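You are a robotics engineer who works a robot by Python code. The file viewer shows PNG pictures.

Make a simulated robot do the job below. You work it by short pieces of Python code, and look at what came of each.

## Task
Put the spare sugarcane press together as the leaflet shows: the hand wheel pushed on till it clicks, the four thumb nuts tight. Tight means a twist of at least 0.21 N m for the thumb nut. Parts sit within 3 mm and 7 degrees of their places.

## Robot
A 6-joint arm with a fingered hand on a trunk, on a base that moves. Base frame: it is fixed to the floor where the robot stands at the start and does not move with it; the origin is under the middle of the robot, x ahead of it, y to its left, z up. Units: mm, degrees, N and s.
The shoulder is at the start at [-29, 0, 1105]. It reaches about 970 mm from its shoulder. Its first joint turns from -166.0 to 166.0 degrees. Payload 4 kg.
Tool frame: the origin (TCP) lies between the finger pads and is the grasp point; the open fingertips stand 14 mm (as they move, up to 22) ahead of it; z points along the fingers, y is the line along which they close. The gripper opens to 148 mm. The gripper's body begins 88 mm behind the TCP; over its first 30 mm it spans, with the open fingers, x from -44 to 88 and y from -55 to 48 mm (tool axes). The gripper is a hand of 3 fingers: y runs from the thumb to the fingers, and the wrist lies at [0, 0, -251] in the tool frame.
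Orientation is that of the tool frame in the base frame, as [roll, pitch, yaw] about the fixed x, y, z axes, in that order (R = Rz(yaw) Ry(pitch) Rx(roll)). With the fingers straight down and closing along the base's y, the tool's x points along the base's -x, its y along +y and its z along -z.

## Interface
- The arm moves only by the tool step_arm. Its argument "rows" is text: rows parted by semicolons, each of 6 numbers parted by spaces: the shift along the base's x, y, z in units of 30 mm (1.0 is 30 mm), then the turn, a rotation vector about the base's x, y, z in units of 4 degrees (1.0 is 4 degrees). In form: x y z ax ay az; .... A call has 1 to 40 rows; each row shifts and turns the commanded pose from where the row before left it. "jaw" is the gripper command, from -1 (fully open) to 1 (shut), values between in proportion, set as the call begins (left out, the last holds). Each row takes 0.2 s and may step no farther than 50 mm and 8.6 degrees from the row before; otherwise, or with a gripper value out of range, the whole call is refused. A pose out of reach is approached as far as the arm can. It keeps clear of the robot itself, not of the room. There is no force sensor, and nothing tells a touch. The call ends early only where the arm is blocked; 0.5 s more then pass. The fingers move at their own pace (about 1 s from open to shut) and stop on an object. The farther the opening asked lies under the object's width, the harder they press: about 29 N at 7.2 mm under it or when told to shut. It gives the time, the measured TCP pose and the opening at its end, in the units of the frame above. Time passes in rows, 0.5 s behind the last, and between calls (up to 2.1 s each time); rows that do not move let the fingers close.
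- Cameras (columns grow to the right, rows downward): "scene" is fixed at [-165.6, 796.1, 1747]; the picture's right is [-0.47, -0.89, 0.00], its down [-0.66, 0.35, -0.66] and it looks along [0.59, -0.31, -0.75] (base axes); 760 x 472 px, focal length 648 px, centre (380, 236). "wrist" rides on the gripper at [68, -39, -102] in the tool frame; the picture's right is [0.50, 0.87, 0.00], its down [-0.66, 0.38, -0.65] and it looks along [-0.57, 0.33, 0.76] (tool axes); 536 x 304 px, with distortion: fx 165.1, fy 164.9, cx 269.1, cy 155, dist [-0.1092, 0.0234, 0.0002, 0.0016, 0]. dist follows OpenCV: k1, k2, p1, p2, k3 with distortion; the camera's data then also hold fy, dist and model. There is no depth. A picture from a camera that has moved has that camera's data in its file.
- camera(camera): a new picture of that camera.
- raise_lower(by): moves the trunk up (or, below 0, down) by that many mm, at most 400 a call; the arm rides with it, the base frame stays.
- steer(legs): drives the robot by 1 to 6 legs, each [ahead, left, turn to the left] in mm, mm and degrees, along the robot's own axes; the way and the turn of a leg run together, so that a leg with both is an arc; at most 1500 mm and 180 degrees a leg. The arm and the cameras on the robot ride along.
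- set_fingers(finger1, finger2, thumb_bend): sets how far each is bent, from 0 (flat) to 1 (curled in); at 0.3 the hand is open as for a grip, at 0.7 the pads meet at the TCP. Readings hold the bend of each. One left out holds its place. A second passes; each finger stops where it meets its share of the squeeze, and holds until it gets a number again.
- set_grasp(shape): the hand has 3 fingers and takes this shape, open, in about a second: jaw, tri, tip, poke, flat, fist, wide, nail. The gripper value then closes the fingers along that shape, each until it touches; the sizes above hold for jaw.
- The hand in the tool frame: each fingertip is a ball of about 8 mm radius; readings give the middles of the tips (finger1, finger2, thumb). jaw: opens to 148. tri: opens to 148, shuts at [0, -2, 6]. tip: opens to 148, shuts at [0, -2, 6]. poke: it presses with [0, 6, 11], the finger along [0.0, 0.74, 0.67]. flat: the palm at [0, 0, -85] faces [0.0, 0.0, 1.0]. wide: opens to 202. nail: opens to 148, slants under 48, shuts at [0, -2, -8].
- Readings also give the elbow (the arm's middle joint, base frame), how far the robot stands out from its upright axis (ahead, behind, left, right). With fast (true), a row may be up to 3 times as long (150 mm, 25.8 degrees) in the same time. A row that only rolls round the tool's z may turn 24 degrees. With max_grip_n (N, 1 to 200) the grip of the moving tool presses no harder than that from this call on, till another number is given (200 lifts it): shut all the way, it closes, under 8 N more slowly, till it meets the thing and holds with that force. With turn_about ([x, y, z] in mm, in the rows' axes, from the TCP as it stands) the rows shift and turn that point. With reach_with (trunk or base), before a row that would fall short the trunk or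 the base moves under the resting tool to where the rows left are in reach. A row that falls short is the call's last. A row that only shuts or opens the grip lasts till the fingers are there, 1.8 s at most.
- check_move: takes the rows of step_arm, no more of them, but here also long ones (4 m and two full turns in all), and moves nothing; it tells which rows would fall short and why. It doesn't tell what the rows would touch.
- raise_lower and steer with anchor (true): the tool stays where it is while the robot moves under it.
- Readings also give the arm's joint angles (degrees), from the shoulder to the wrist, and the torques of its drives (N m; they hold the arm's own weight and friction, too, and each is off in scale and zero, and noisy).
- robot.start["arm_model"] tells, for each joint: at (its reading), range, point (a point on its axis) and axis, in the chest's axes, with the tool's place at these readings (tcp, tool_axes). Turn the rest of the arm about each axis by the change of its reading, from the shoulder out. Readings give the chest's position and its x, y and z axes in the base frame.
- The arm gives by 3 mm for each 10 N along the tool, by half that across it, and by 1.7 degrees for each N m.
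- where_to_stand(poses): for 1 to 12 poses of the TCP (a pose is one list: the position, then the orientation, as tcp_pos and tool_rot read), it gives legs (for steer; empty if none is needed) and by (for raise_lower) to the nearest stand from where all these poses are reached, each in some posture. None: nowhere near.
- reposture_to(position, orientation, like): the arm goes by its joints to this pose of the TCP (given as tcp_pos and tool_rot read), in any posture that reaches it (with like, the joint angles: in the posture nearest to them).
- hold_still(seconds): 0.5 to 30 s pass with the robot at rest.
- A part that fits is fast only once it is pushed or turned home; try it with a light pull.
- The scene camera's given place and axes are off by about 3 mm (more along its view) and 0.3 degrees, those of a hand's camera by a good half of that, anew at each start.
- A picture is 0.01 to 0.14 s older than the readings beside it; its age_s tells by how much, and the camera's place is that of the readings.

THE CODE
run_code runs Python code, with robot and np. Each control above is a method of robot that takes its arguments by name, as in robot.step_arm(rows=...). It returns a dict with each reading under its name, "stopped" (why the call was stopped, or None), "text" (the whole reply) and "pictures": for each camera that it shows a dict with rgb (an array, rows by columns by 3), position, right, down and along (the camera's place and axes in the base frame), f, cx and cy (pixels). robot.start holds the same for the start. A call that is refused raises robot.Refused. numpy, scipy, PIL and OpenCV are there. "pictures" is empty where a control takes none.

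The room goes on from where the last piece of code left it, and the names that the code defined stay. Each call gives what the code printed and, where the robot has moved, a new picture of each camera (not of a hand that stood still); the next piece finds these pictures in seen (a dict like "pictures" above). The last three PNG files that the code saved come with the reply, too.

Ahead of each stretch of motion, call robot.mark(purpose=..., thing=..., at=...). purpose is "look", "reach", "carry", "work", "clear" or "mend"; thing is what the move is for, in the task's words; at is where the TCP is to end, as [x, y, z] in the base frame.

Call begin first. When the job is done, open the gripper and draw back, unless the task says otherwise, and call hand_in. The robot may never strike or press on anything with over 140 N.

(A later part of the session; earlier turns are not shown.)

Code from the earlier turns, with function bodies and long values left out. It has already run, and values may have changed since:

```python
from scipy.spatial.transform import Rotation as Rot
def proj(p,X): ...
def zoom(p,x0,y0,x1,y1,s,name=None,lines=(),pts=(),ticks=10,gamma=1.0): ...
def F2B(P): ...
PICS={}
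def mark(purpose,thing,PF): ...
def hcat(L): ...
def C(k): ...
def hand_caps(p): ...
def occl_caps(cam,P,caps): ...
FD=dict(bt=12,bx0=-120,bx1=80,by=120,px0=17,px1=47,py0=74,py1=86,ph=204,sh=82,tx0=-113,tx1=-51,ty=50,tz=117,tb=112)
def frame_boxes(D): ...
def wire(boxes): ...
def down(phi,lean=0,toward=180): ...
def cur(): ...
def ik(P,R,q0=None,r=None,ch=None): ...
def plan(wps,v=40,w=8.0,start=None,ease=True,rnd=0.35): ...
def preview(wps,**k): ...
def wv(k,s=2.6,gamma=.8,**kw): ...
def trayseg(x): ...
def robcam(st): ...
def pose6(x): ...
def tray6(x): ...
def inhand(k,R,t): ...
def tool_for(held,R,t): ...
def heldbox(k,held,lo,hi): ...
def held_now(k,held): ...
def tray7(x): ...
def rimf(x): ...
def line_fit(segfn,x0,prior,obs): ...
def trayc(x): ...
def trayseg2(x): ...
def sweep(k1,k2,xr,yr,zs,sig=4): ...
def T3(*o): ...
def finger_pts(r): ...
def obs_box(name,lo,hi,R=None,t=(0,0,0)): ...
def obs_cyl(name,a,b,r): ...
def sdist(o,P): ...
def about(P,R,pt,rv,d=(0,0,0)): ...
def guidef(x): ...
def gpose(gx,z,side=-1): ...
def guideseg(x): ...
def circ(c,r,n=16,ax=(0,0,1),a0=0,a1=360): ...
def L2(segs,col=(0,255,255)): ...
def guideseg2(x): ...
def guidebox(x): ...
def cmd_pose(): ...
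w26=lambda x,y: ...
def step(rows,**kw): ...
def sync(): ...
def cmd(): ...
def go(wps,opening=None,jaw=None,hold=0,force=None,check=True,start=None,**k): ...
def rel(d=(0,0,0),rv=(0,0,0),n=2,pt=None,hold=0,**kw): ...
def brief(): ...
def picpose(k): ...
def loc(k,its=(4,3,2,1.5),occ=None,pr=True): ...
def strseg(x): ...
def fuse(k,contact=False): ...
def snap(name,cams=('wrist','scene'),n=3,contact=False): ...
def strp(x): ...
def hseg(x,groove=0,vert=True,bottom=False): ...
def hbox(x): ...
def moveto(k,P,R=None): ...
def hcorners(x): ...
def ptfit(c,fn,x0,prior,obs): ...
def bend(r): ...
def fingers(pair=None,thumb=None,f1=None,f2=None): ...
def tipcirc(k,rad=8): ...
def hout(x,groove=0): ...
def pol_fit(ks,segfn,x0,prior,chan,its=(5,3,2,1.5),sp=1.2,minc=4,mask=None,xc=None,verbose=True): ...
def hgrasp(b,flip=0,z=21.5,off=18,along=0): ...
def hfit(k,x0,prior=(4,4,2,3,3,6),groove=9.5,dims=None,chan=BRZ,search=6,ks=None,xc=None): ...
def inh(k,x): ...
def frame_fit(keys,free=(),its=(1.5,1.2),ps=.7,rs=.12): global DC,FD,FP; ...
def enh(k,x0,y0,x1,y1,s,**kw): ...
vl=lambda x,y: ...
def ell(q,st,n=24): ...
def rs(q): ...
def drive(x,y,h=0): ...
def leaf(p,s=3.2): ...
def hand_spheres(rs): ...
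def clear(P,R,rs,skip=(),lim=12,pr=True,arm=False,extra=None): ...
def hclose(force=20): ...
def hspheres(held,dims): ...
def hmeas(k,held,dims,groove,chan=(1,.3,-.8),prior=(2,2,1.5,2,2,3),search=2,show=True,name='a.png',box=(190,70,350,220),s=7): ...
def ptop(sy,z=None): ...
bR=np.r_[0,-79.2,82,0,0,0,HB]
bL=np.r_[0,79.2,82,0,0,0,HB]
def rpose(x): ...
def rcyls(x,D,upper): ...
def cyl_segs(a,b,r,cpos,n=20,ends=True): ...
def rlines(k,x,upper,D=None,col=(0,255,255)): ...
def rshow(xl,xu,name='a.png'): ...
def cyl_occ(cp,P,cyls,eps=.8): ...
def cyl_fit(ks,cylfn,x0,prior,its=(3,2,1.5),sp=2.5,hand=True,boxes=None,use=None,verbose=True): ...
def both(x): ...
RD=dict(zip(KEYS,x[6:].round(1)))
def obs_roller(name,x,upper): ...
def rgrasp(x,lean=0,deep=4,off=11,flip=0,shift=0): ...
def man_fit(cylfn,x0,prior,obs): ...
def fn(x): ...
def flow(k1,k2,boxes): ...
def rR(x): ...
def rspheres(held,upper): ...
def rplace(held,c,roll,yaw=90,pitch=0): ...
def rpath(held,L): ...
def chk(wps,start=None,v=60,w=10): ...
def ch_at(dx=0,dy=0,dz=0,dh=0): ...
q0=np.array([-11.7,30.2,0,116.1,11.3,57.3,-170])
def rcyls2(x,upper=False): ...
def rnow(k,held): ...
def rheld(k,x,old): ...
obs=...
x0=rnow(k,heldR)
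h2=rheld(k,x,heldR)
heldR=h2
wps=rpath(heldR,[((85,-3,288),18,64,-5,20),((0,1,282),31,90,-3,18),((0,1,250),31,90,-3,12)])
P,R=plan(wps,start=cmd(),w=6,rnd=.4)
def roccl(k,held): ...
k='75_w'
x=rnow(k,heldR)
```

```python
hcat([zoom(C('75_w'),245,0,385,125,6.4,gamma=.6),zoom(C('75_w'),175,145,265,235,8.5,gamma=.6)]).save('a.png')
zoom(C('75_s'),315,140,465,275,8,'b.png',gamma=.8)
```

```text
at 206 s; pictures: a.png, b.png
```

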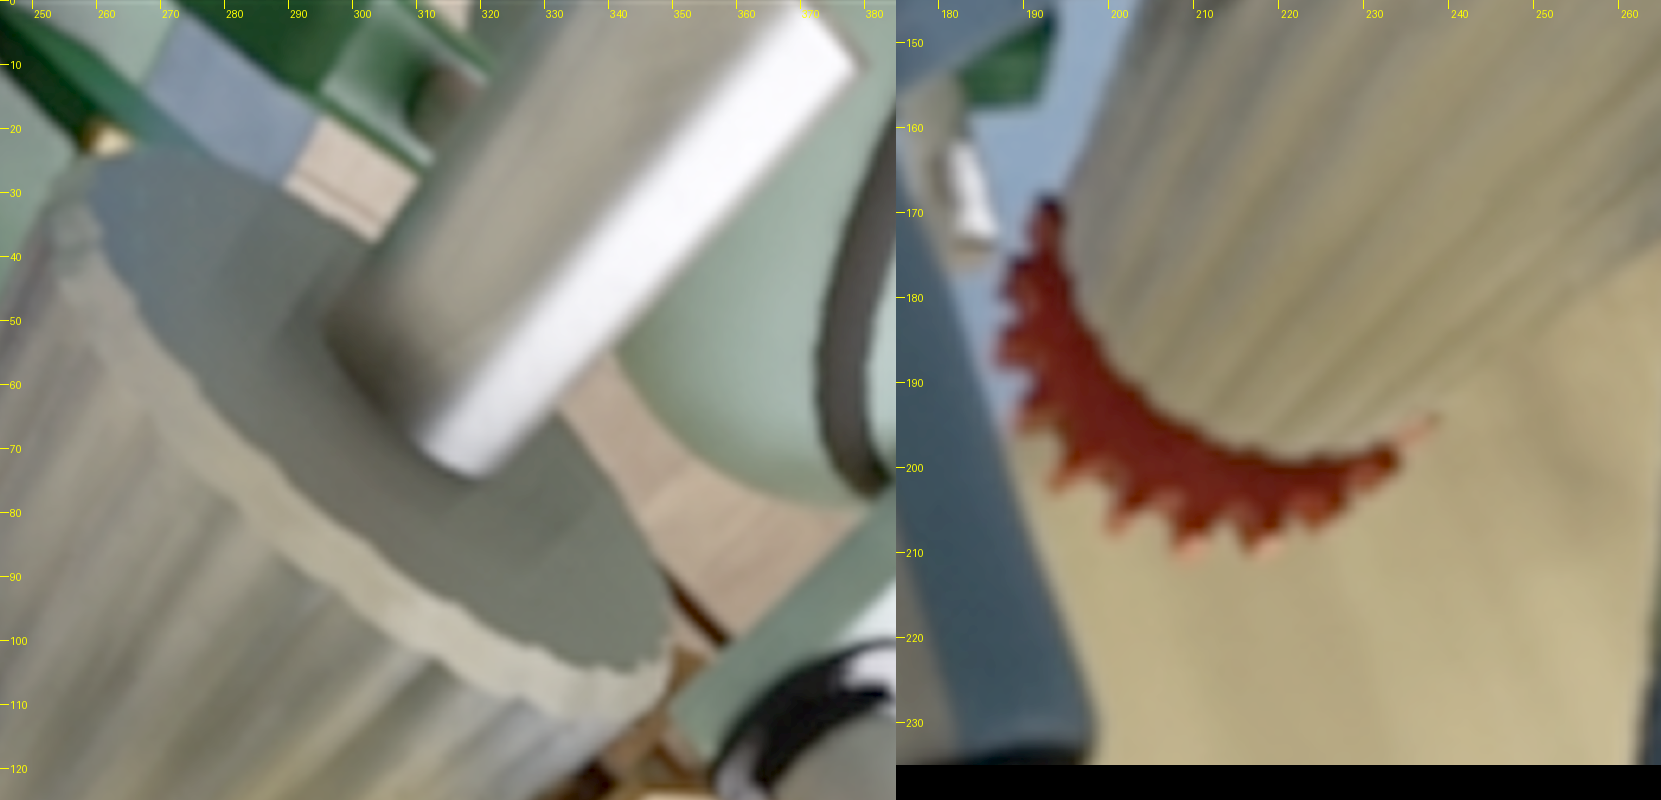

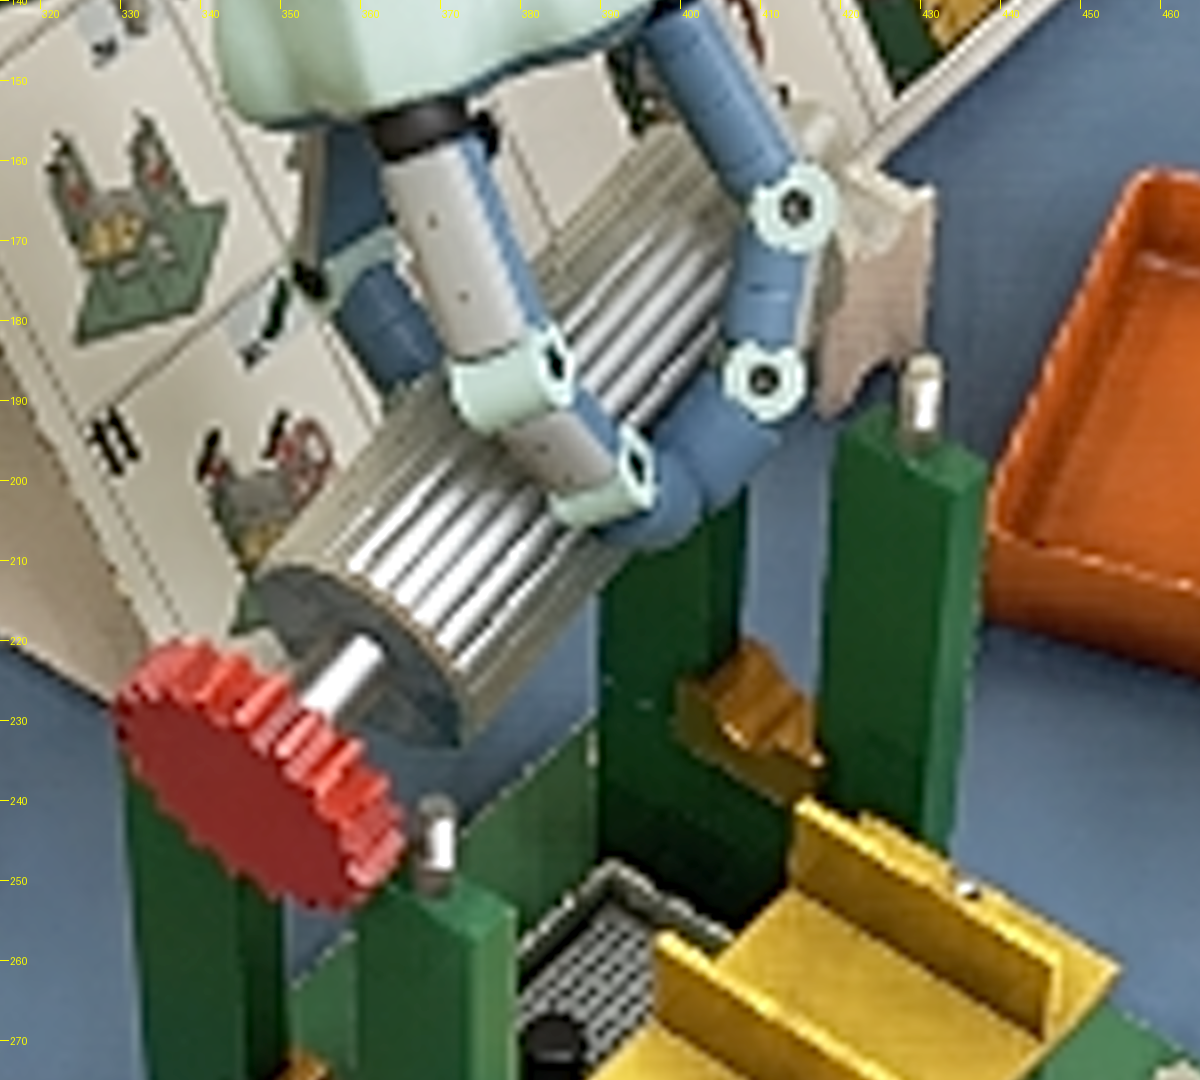

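```python
k='75_w'; s='75_s'
def rocc(x):
    c,d=rpose(x); return c
obs=[(k,0,'s',[(252,33),(245,47),(202,148),(197,162),(346,111),(334,120),(248,186)]),(k,4,'a',[(259,30),(264,44),(280,66),(300,84),(320,99),(338,105),(350,98),(342,78),(332,65),(302,37),(285,28),(268,22.5)]),(k,0,'b',[(196,181),(206,193.5),(221,199),(230,198)]),(k,3,'s',[(324,5),(305,34),(372,20),(340,54)])]
loc(k)
x0=rnow(k,heldR); x=man_fit(rcyls2,x0+[0,0,0,0,-5],[5,5,5,4,10],obs); h2=rheld(k,x,heldR)
zoom(C(s),315,140,465,275,8,'b.png',gamma=.8,lines=rlines(s,x,False)+wire(frame_boxes(FD)))
```

```text
loc 75_w 190 0.31 e [0.31, -0.31, -1.29, 0.02, -0.01, -0.01] tcp [-17.7   3.  256.9] -meas [ 2.9 -1.1  1.1] -cmd [ 0.2 -1.6 -0.2]
fit [  1.     0.43 250.31  92.72  -7.9 ]
[-1.  -0.6 -0.3 -0.6  0.1 -0.2 -0.8 -0.5 -0.6  0.2  0.1  1.  -0.2  0.3  0.1 -0.1  0.5 -0.1  0.3  0.5  0.6  0.3 -0.1  1.7  0.8  0.3 -0. ]
in hand [  1.7 -19.3  -4.9] axis [-96.7  -1.9  25.3]
at 206 s; pictures: b.png
```

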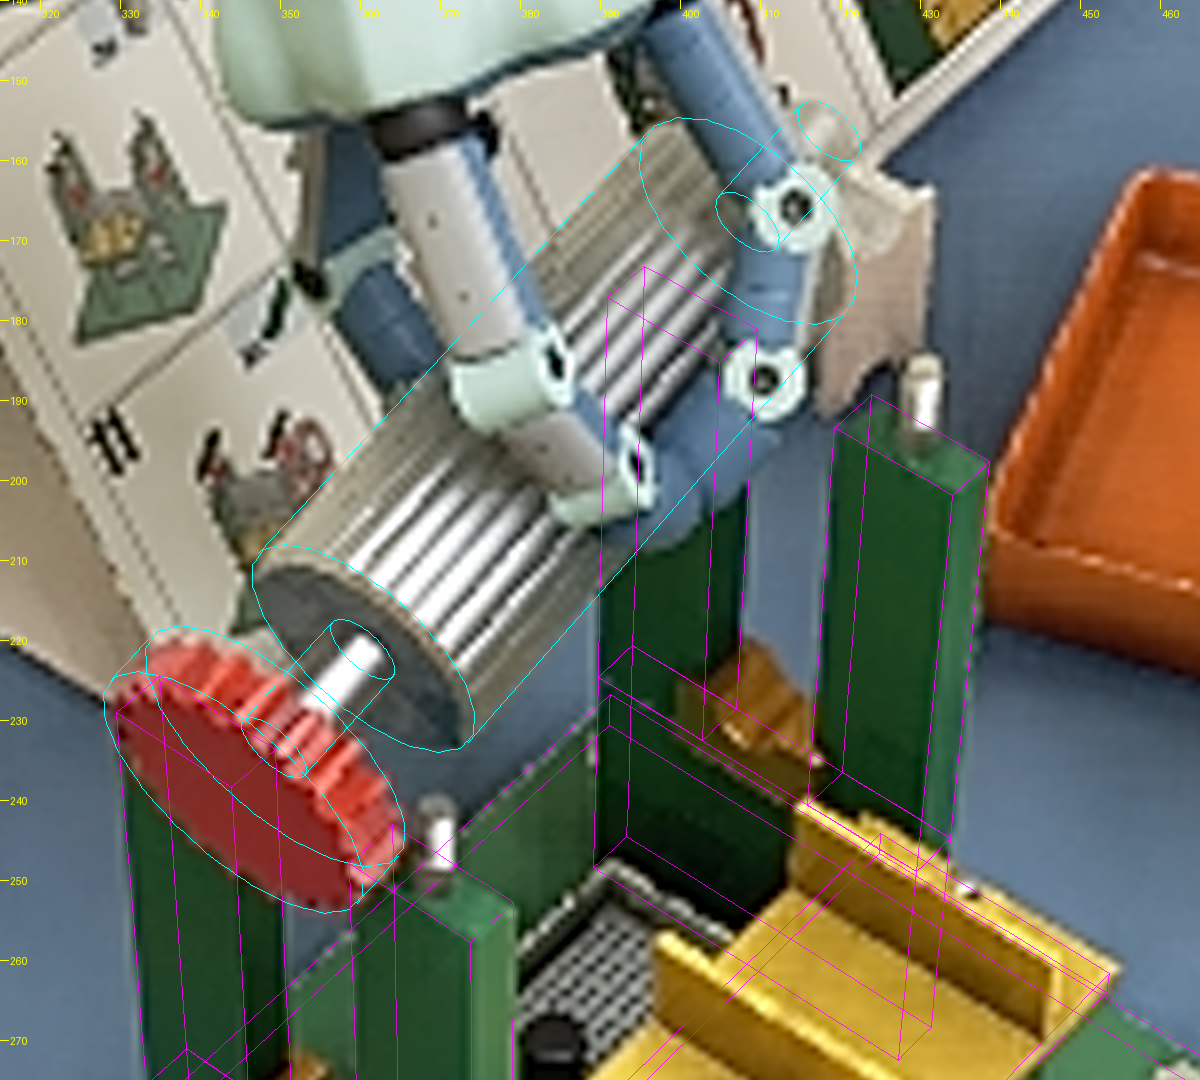

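```python
heldR=h2
for pitch in(-3,-4,-5,-6):
    Pp,Rp=rplace(heldR,np.array([0,1.5,102.]),31,90,pitch); print(pitch,ik(Pp,Rp,q0)[0],end=' '); clear([Pp],[Rp],(14,14,48),lim=10,extra=rspheres(heldR,False),skip=('lowL','lowR'))
wps=[moveto(k,*w[:2])+(w[2],) for w in rpath(heldR,[((0.3,1.5,236),31,90,-4.5,8),((0.3,1.5,170),31,90,-4.5,12)])]
P,R=plan(wps,start=cmd(),w=2.5,rnd=.2); clear(P,R,(14,14,48),lim=12,extra=rspheres(heldR,False),arm=True)
go(wps,w=2.5,rnd=.2); brief(); snap('76',contact=True)
k='76_w'; loc(k); x=rnow(k,heldR); print(x)
hcat([zoom(C(k),170,0,385,235,3.6,gamma=.7,lines=rlines(k,rnow(k,heldR),False)) for k in('75_w','76_w')]).save('a.png')
zoom(C('76_s'),315,160,465,305,7,'b.png',gamma=.8,lines=rlines('76_s',x,False))
```

```text
-3 [ -21.    32.4    0.   112.6   24.1   56.  -173.3] clear: [('postRB', 3.8, 'cam', 0), ('postLF', 3.8, 'held', 0), ('postLB', 4.1, 'held', 0), ('wallL', 6.0, 'held', 0), ('wallR', 6.6, 'held', 0), ('postRF', 7.0, 'held', 0), ('studRB', 9.3, 'body', 0), ('knob', 9.3, 'thd', 0)]
-4 [ -21.4   32.4    0.   112.4   23.2   56.1 -171.8] clear: [('postLF', 3.5, 'held', 0), ('postRB', 3.6, 'cam', 0), ('postLB', 3.8, 'held', 0), ('wallL', 5.8, 'held', 0), ('wallR', 6.2, 'held', 0), ('postRF', 6.6, 'held', 0), ('knob', 9.1, 'thd', 0)]
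-5 [ -21.9   32.5    0.   112.1   22.3   56.2 -170.4] clear: [('postLF', 3.2, 'held', 0), ('postRB', 3.5, 'cam', 0), ('postLB', 3.5, 'held', 0), ('wallL', 5.2, 'held', 0), ('wallR', 5.8, 'held', 0), ('postRF', 6.3, 'held', 0), ('knob', 9.0, 'thd', 0), ('guide', 9.9, 'f1d', 0)]
-6 [ -22.3   32.5    0.   111.8   21.4   56.3 -168.9] clear: [('postLF', 3.0, 'held', 0), ('postLB', 3.2, 'held', 0), ('postRB', 3.4, 'cam', 0), ('wallL', 4.1, 'held', 0), ('wallR', 5.6, 'held', 0), ('postRF', 6.1, 'held', 0), ('knob', 8.9, 'thd', 0), ('guide', 9.8, 'f1d', 0)]
clear: [('postLF', 1.9, 'held', 10), ('postLB', 2.3, 'held', 7), ('studLB', 7.0, 'held', 4), ('studLF', 7.0, 'held', 4), ('postRF', 7.5, 'held', 10), ('postRB', 7.6, 'held', 7)]
t 208.4 tcp [-18.5   6.5 177.1] -cmd [0.  0.4 0.3] [-0.2  0.   0.1] phi 110.2 tilt [-30.3  11. ] w 52.6 
  tq [-1.74, -20.59, 0.29, -6.42, 1.1, 1.88, -0.05] tips [[5.8, 12.0, 1.2], [-5.8, 11.1, 0.1], [0.6, -48.7, 5.2]]
loc 76_w 142 0.52 e [-0.28, -0.55, 0.07, -0.05, 0.09, -0.04] tcp [-17.8   6.9 178.3] -meas [0.7 0.4 1.1] -cmd [0.7 0.8 1.4]
[  0.8   3.9 171.6  90.   -4.2]
at 208 s; pictures: scene, wrist, a.png, b.png
```

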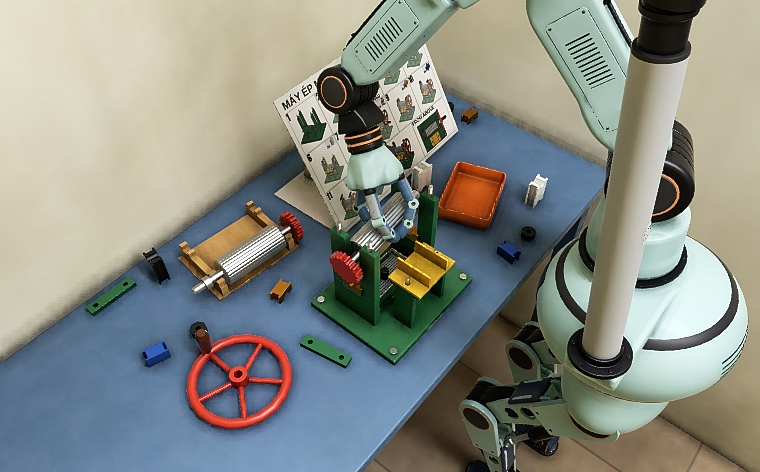

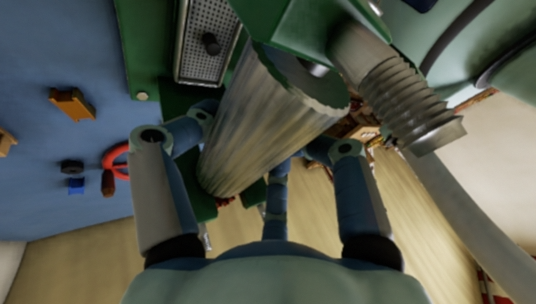

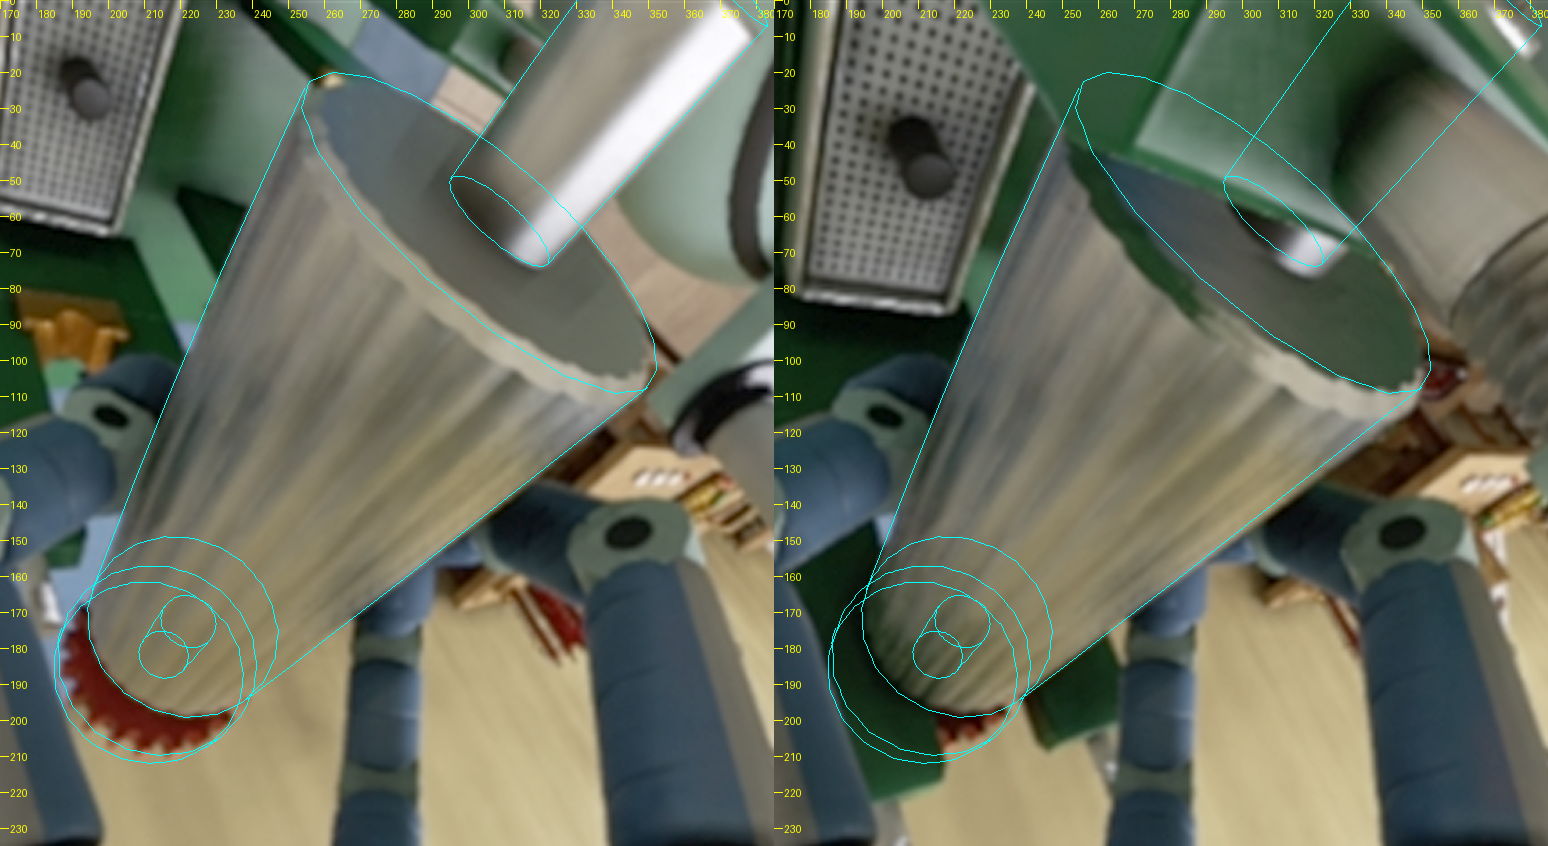

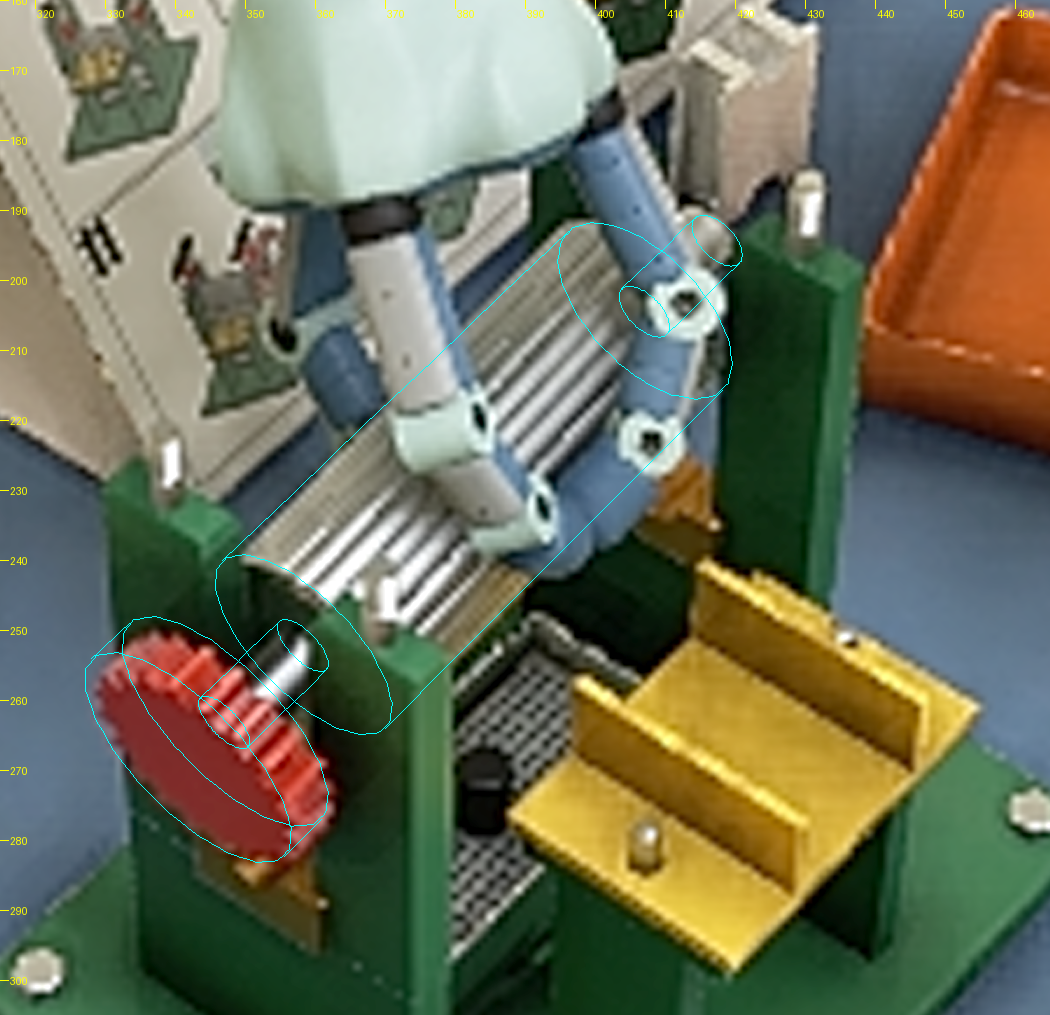

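```python
def retilt(held,deg):
    M=Rot.from_rotvec(np.radians([0,deg,0])).as_matrix(); h=(M@held[0],held[1]); return h
h=retilt(heldR,1.2); print(h[0][:,0]*100); heldR=h
x=rnow(k,heldR); print(x)
wps=[moveto(k,*w[:2])+(w[2],) for w in rpath(heldR,[((0.8,2.8,150),35,90,-6,9),((0.8,2.6,120),35,90,-6,8)])]
P,R=plan(wps,start=cmd(),w=2.5,rnd=.2); clear(P,R,(14,14,48),lim=12,extra=rspheres(heldR,False),arm=True); preview(wps,start=cmd())
go(wps,w=2.5,rnd=.2); brief(); snap('77',contact=True)
k='77_w'; x=rnow(k,heldR); print(x)
wv(k,name='a.png',gamma=.6,lines=rlines(k,x,False)+L2(hseg(bR,8.2),(255,255,0))+L2(hseg(bL,8.2),(255,255,0)))
zoom(C('77_s'),315,180,465,315,7,'b.png',gamma=.8,lines=rlines('77_s',x,False))
```

```text
[-96.2  -1.9  27.3]
[  0.8   3.9 171.6  90.7  -5.3]
clear: [('lowL', 0.3, 'held', 7), ('lowR', 1.3, 'held', 8), ('postLF', 1.8, 'held', 0), ('postLB', 1.9, 'held', 0), ('guide', 4.4, 'f1d', 9), ('wallL', 4.9, 'held', 9), ('postRB', 5.8, 'cam', 4), ('postRF', 6.3, 'held', 9), ('gwL', 8.7, 'f2d', 9), ('shelf', 9.6, 'f1d', 9), ('gwR', 11.3, 'f1d', 9), ('studRB', 11.9, 'body', 9)]
9 rows; qmin [ -22.1   24.1    0.   109.8   21.6   62.1 -169.1] qmax [ -21.    32.4    0.   112.2   22.9   65.1 -167.5] end [ -21.    32.4    0.   109.8   22.9   62.1 -169.1] err 0.0
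t 210.7 tcp [-17.5   5.6 126. ] -cmd [ 0.4  0.4 -0.5] [-0.1 -0.1  0.2] phi 107.5 tilt [-33.2  11. ] w 52.6 
  tq [-2.18, -21.26, 0.12, -5.56, 0.95, 2.33, 0.0] tips [[3.5, 11.3, 0.0], [-5.6, 11.4, 0.7], [0.6, -48.7, 5.2]]
[  0.5   2.1 118.7  90.1  -5.9]
at 211 s; pictures: scene, wrist, a.png, b.png
```

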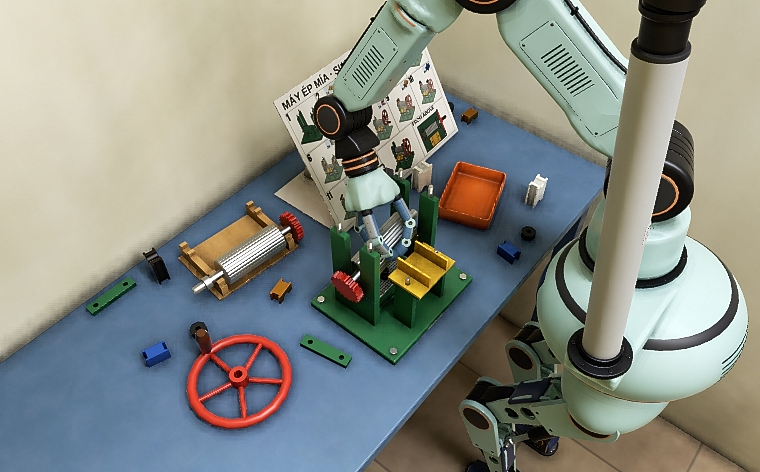

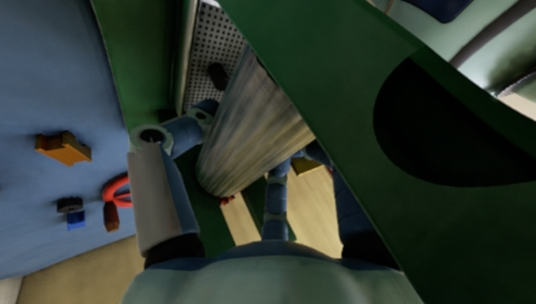

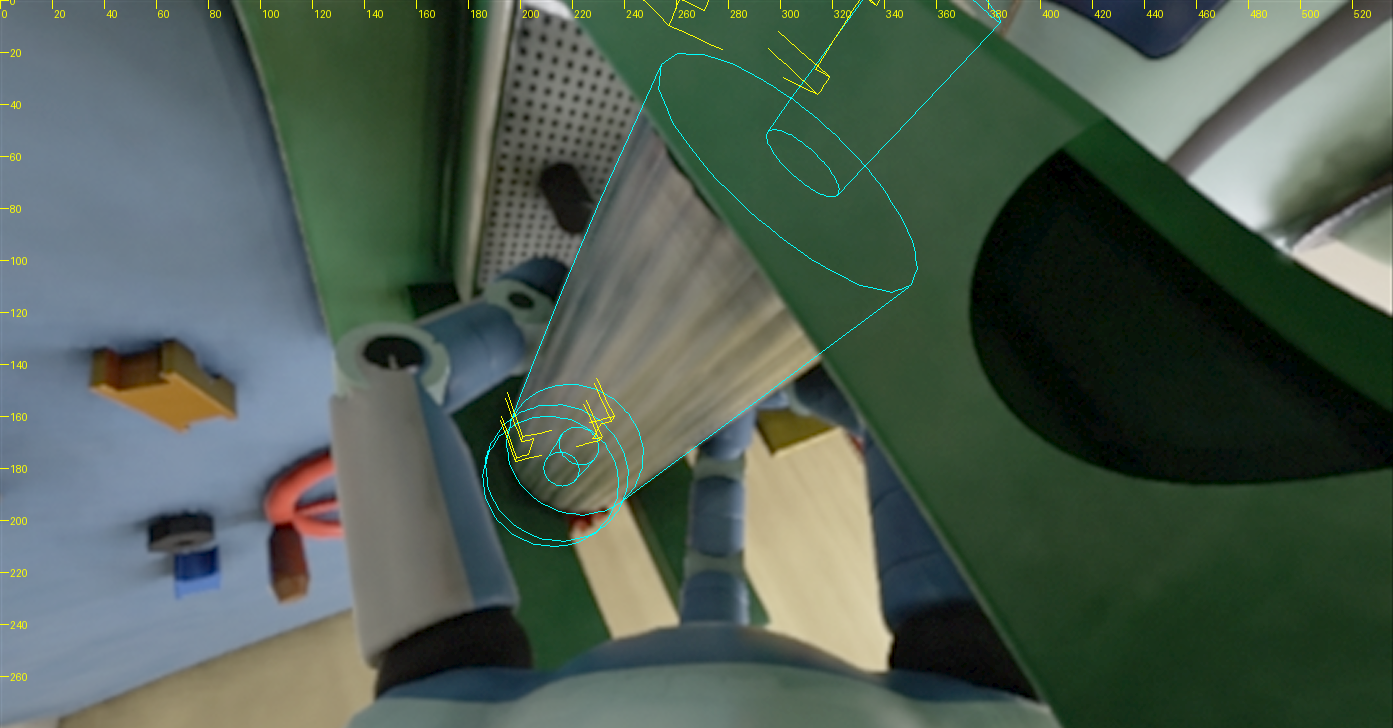

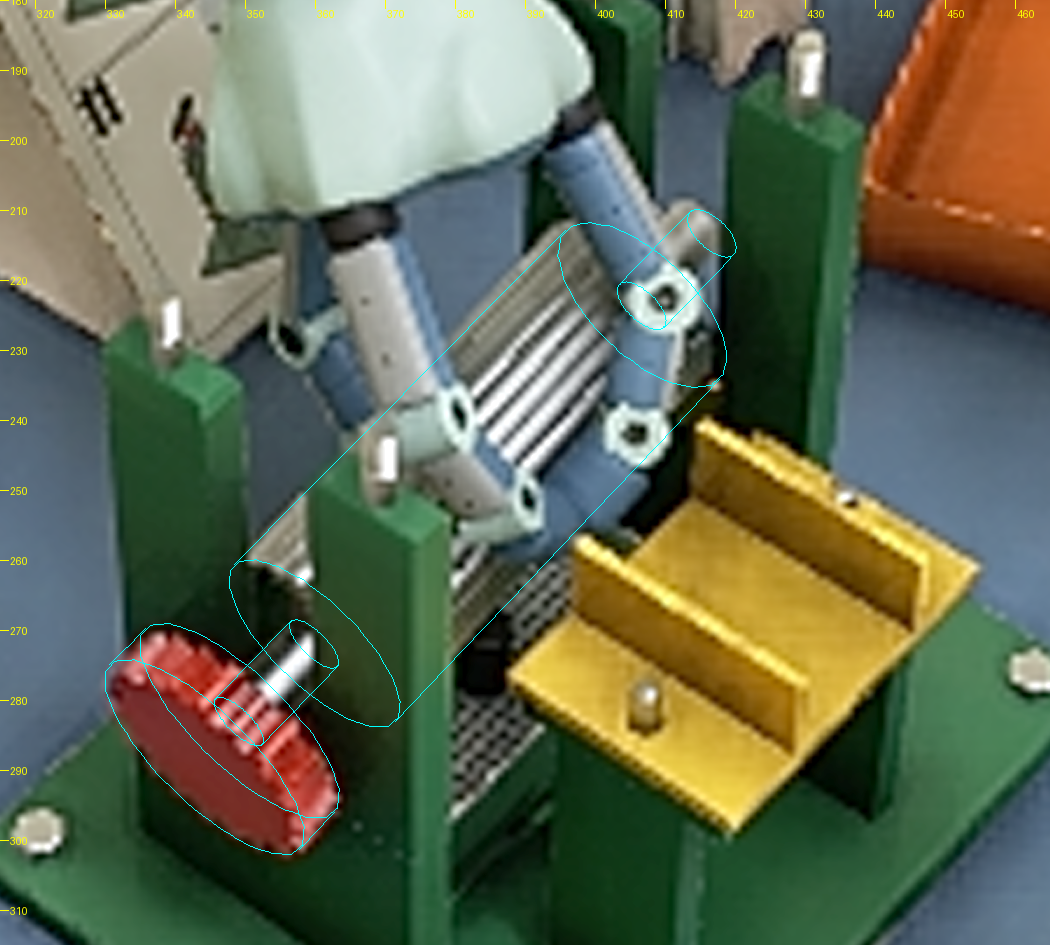

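```python
rel((0,-0.7,-9),n=2); brief()
rel((0,-0.7,-8),n=2); brief()
snap('78',contact=True)
xt=np.array([0,0.5,102,90,0.])
wv('78_w',name='a.png',gamma=.6,lines=rlines('78_w',xt,False))
zoom(C('78_s'),315,180,465,315,7,'b.png',gamma=.8,lines=rlines('78_s',xt,False))
```

```text
t 211.4 tcp [-19.3   4.8 116.8] -cmd [-1.3  0.3 -0.7] [ 0.1 -0.3  0.5] phi 107.8 tilt [-33.2  11. ] w 52.4 
  tq [-0.71, -21.76, 0.24, -5.59, 0.88, 1.41, 0.17] tips [[5.1, 10.0, 0.0], [-6.2, 11.5, 0.7], [0.6, -48.7, 5.2]]
t 212.2 tcp [-18.9   3.8 111.8] -cmd [-0.9  0.1  2.3] [ 0.4 -0.3  0.8] phi 108.2 tilt [-33.2  11. ] w 52.1 
  tq [-0.07, -19.64, 0.16, -5.53, 0.27, 0.05, 0.43] tips [[5.1, 10.0, 0.0], [-5.0, 11.5, -0.8], [0.0, -48.7, 6.4]]
at 212 s; pictures: scene, wrist, a.png, b.png
```

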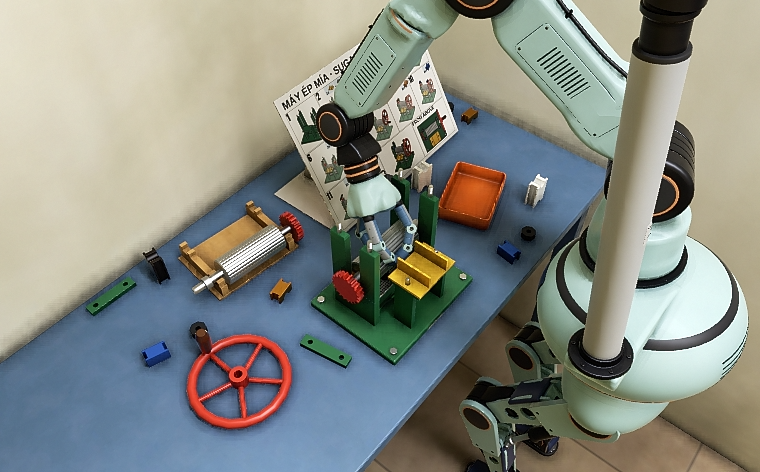

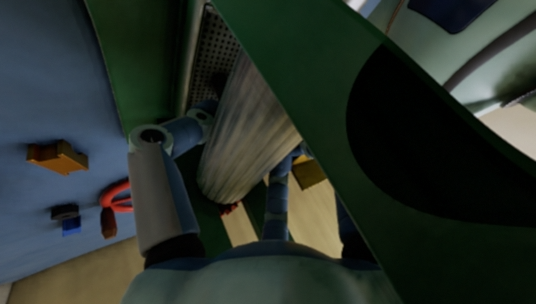

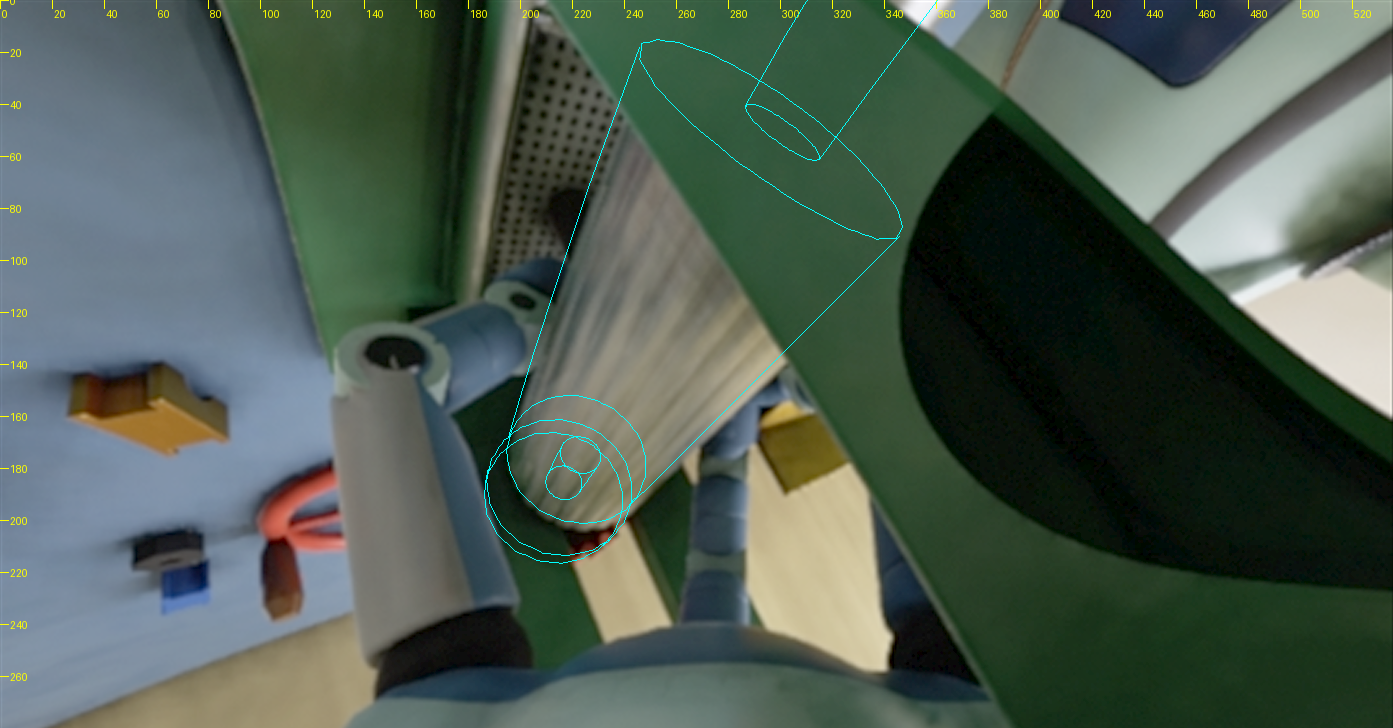

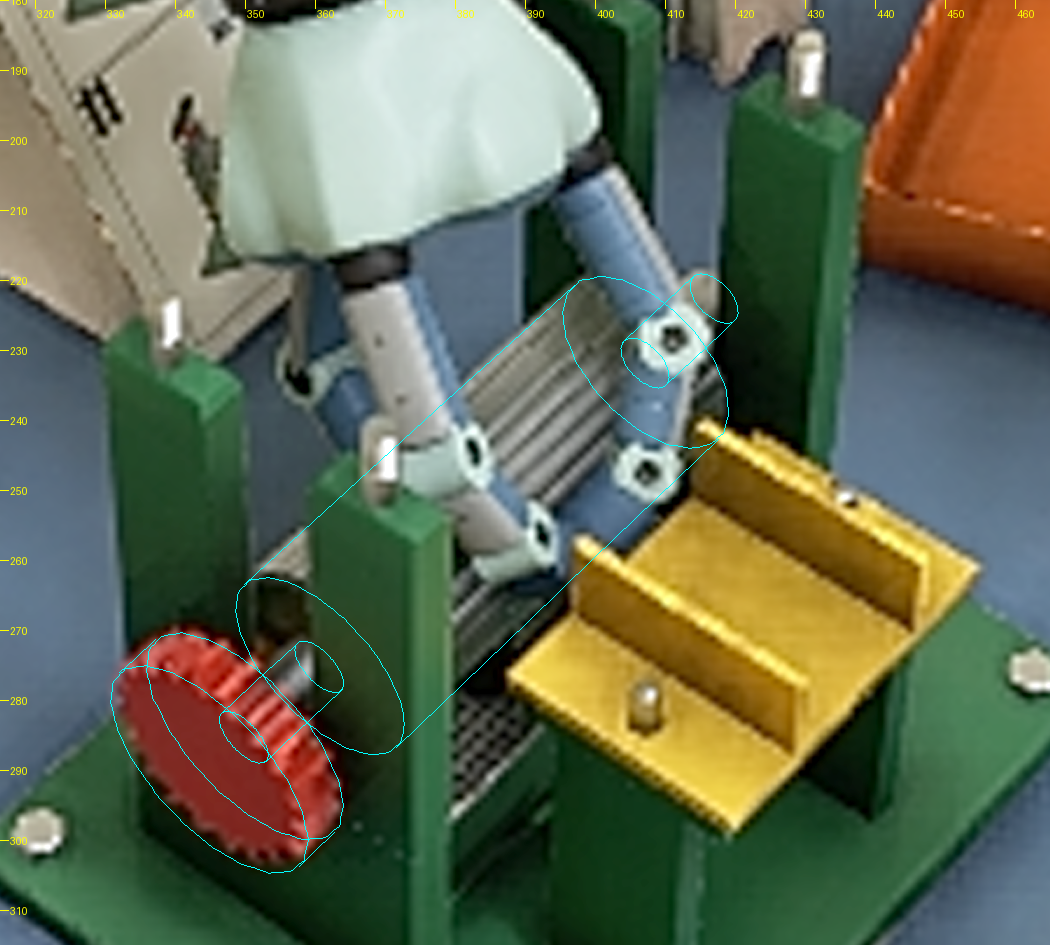

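```python
obs_roller('rL',xt,False)
P0,R0=cmd(); Pv,Rv=picpose('78_w'); u=-Rv[:,2].copy(); u[1]=0; u/=np.linalg.norm(u); v=Rv[:,1].copy(); v[1]=0; v/=np.linalg.norm(v)
wps=[(P0+10*u+4.5*v+[0,0,2],R0,6),(P0+40*u+8*v+[0,0,3],R0,15),(P0+100*u+10*v+[0,0,30],down(110,25,0),30)]
P,R=plan(wps,start=cmd(),rnd=.15); clear(P+(Pv-P0)*[1,1,.3],R,(26,26,68),lim=12,arm=True); preview(wps,start=cmd())
mark('clear','lower roller',wps[-1][0])
fingers(pair=26,thumb=68); brief()
go(wps,rnd=.15); brief(); snap('79')
wv('79_w',name='a.png',gamma=.6,lines=rlines('79_w',xt,False))
zoom(C('79_s'),315,180,465,315,7,'b.png',gamma=.8,lines=rlines('79_s',xt,False))
```

```text
clear: [('rL0', -5.0, 'f2d', 0), ('guide', -0.6, 'f1d', 2), ('gwR', 0.5, 'f1d', 2), ('shelf', 2.6, 'f1d', 1), ('postRB', 5.7, 'cam', 0), ('gwL', 5.8, 'f2d', 0), ('tray', 9.0, 'thd', 0), ('studRB', 11.1, 'body', 0)]
10 rows; qmin [ -26.7   22.5    0.   100.6    7.6   60.5 -170. ] qmax [ -20.6   34.8    0.   109.2   23.3   71.8 -146.8] end [ -26.7   22.5    0.   100.6    7.6   71.8 -146.8] err 0.0
t 213.5 tcp [-17.5   2.6 108.9] -cmd [ 0.4 -1.1 -0.6] [-0.3 -0.2 -0.1] phi 107.2 tilt [-33.1  11. ] w 74.5 
  tq [-1.52, -17.41, 0.21, -3.81, 0.27, 0.65, 0.05] tips [[21.9, 16.8, 0.9], [-23.8, 19.7, 1.7], [0.1, -69.5, 5.1]]
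t 216.0 tcp [ 32.2   4.6 226.2] -cmd [-0.9  0.9  0.1] [ 0.1  0.  -0. ] phi 108.2 tilt [-24.2   0.1] w 70.8 
  tq [-1.38, -15.71, 0.14, -6.18, 0.31, 0.52, 0.0] tips [[22.6, 12.5, 6.7], [-23.1, 13.1, 5.6], [0.1, -69.5, 5.1]]
at 216 s; pictures: scene, wrist, a.png, b.png
```

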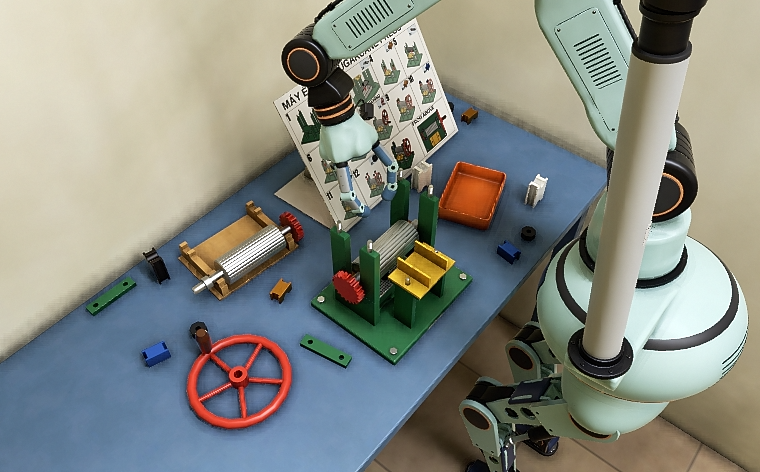

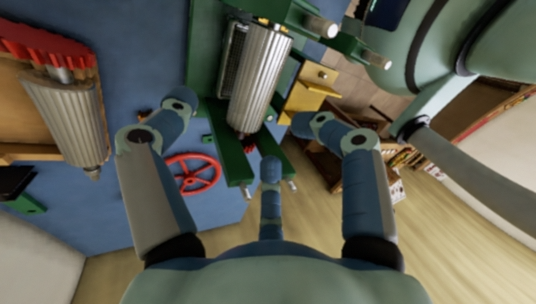

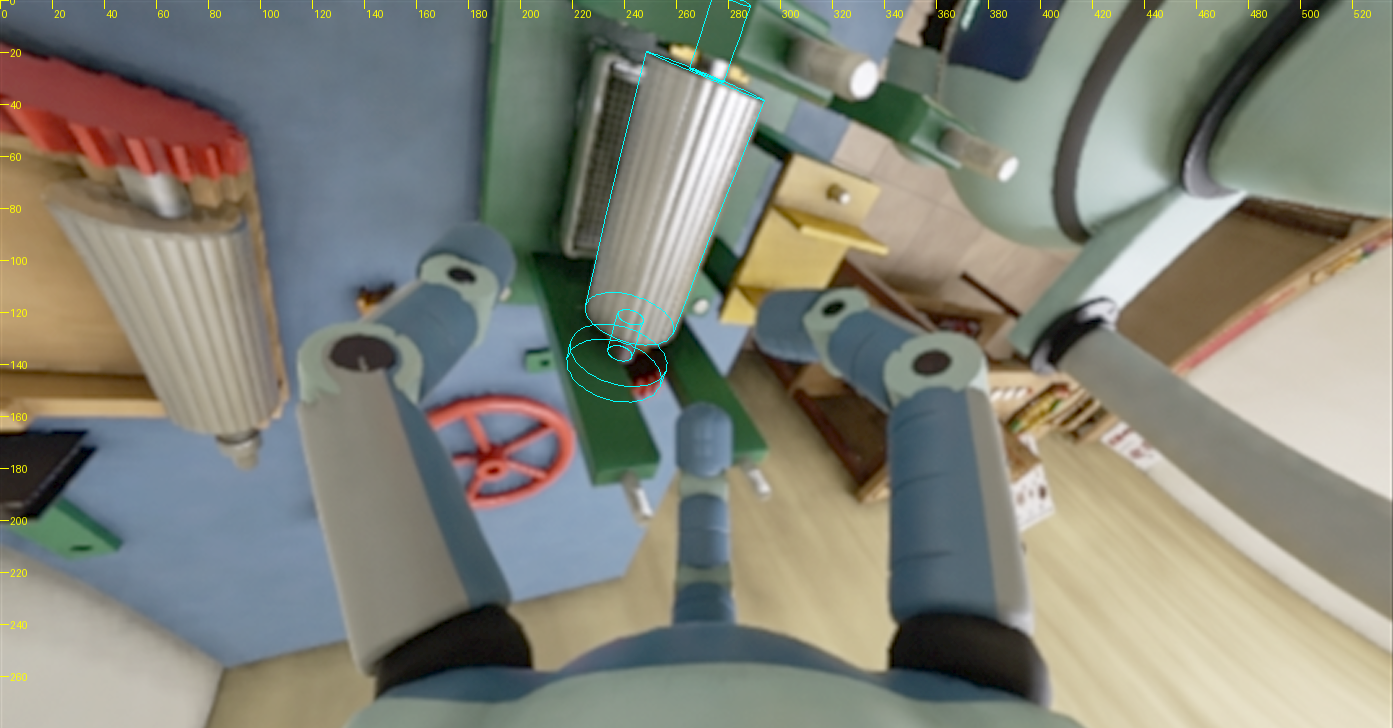

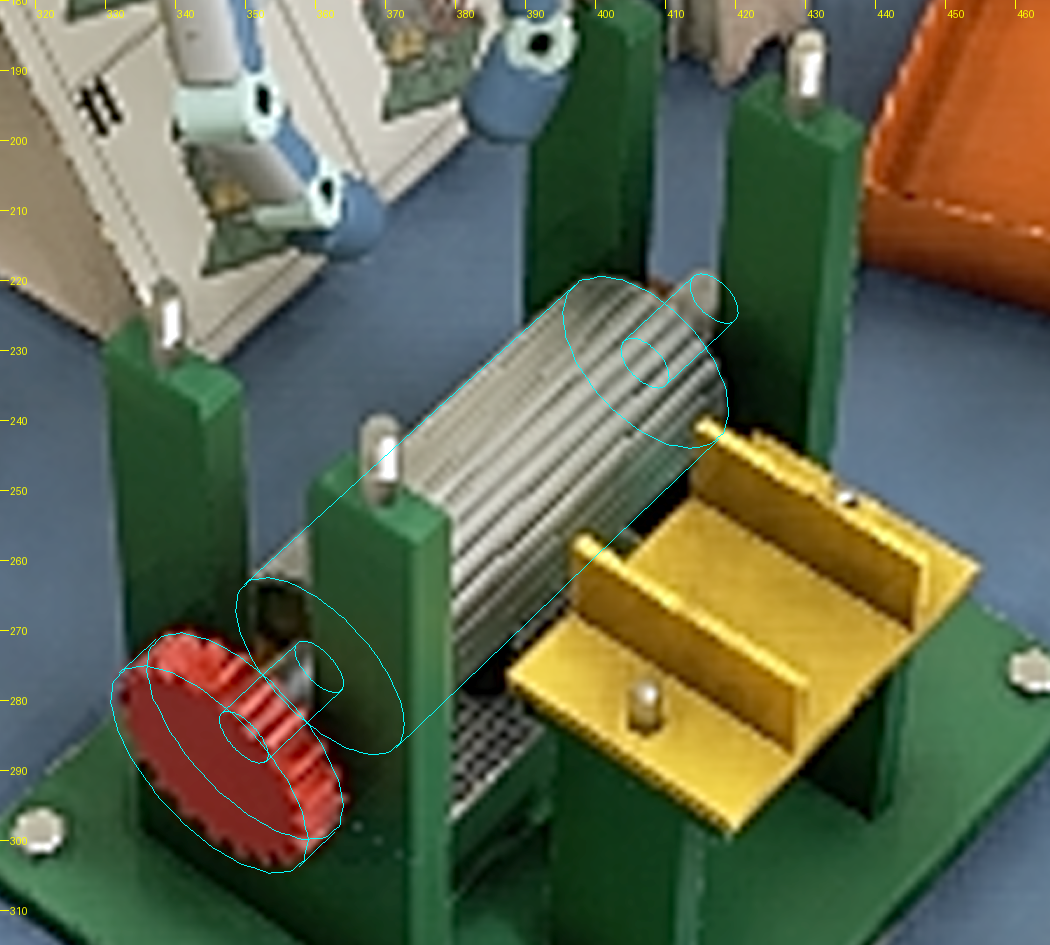

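```python
loc('79_w',occ=[(np.array([-25,-66,76.]),np.array([25,66,128.]))] if False else None)
zoom(C('79_w'),235,0,315,60,12,'b.png',gamma=.6,lines=rlines('79_w',xt,False)+L2(hseg(bR,8.2),(255,255,0)))
def seeing(X,maxd=600):
    o=[]
    for k in PICS:
        if k.endswith('_w'):
            c=C(k); d=F2B(np.array([X],float))[0]-c['position']
            if d@c['along']>30:
                uv=proj(c,F2B(np.array([X],float)))[0]
                if 10<uv[0]<526 and 5<uv[1]<235 and np.linalg.norm(d)<maxd and not occl_caps(c['position'],F2B(np.array([X],float)),hand_caps(c))[0]: o.append((round(float(np.linalg.norm(d))),k,uv.round().tolist()))
    return sorted(o)
print(seeing((115,-264,45))[:12]); print(seeing((-96,-382,45))[:12])
def crop(k,X,h,s,**kw):
    u,v=proj(C(k),F2B(np.array([X],float)))[0]; return zoom(C(k),u-h,v-h,u+h,v+h,s,**kw)
hcat([crop('74_s',(115,-264,28),22,12,gamma=1),crop('74_s',(-96,-382,28),22,12,gamma=1),crop('57_w',(115,-264,28),44,6)]).save('a.png')
```

```text
loc 79_w 527 0.31 e [1.25, -0.61, -0.86, 0.1, 0.06, -0.07] tcp [ 33.3   3.  226.6] -meas [ 1.1 -1.7  0.4] -cmd [ 0.3 -0.8  0.5]
[(166, '54_w', [384.0, 183.0]), (299, '49_w', [35.0, 59.0]), (305, '64_w', [417.0, 80.0]), (307, '40_w', [36.0, 211.0]), (307, '41_w', [34.0, 212.0]), (307, '63_w', [416.0, 82.0]), (313, '42_w', [51.0, 200.0]), (320, '39_w', [66.0, 182.0]), (348, '27_w', [458.0, 197.0]), (348, '30_w', [463.0, 196.0]), (349, '24_w', [459.0, 197.0]), (349, '26_w', [458.0, 196.0])]
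[(219, '21_w', [232.0, 177.0]), (272, '17_w', [126.0, 223.0]), (293, '18_w', [147.0, 191.0]), (295, '16_w', [154.0, 182.0]), (434, '63_w', [363.0, 189.0]), (452, '20_w', [405.0, 188.0]), (462, '19_w', [400.0, 179.0]), (469, '62_w', [352.0, 170.0]), (478, '61_w', [349.0, 167.0]), (482, '15_w', [459.0, 175.0]), (493, '0_w', [279.0, 123.0]), (521, '8_w', [434.0, 134.0])]
at 216 s; pictures: b.png, a.png
```

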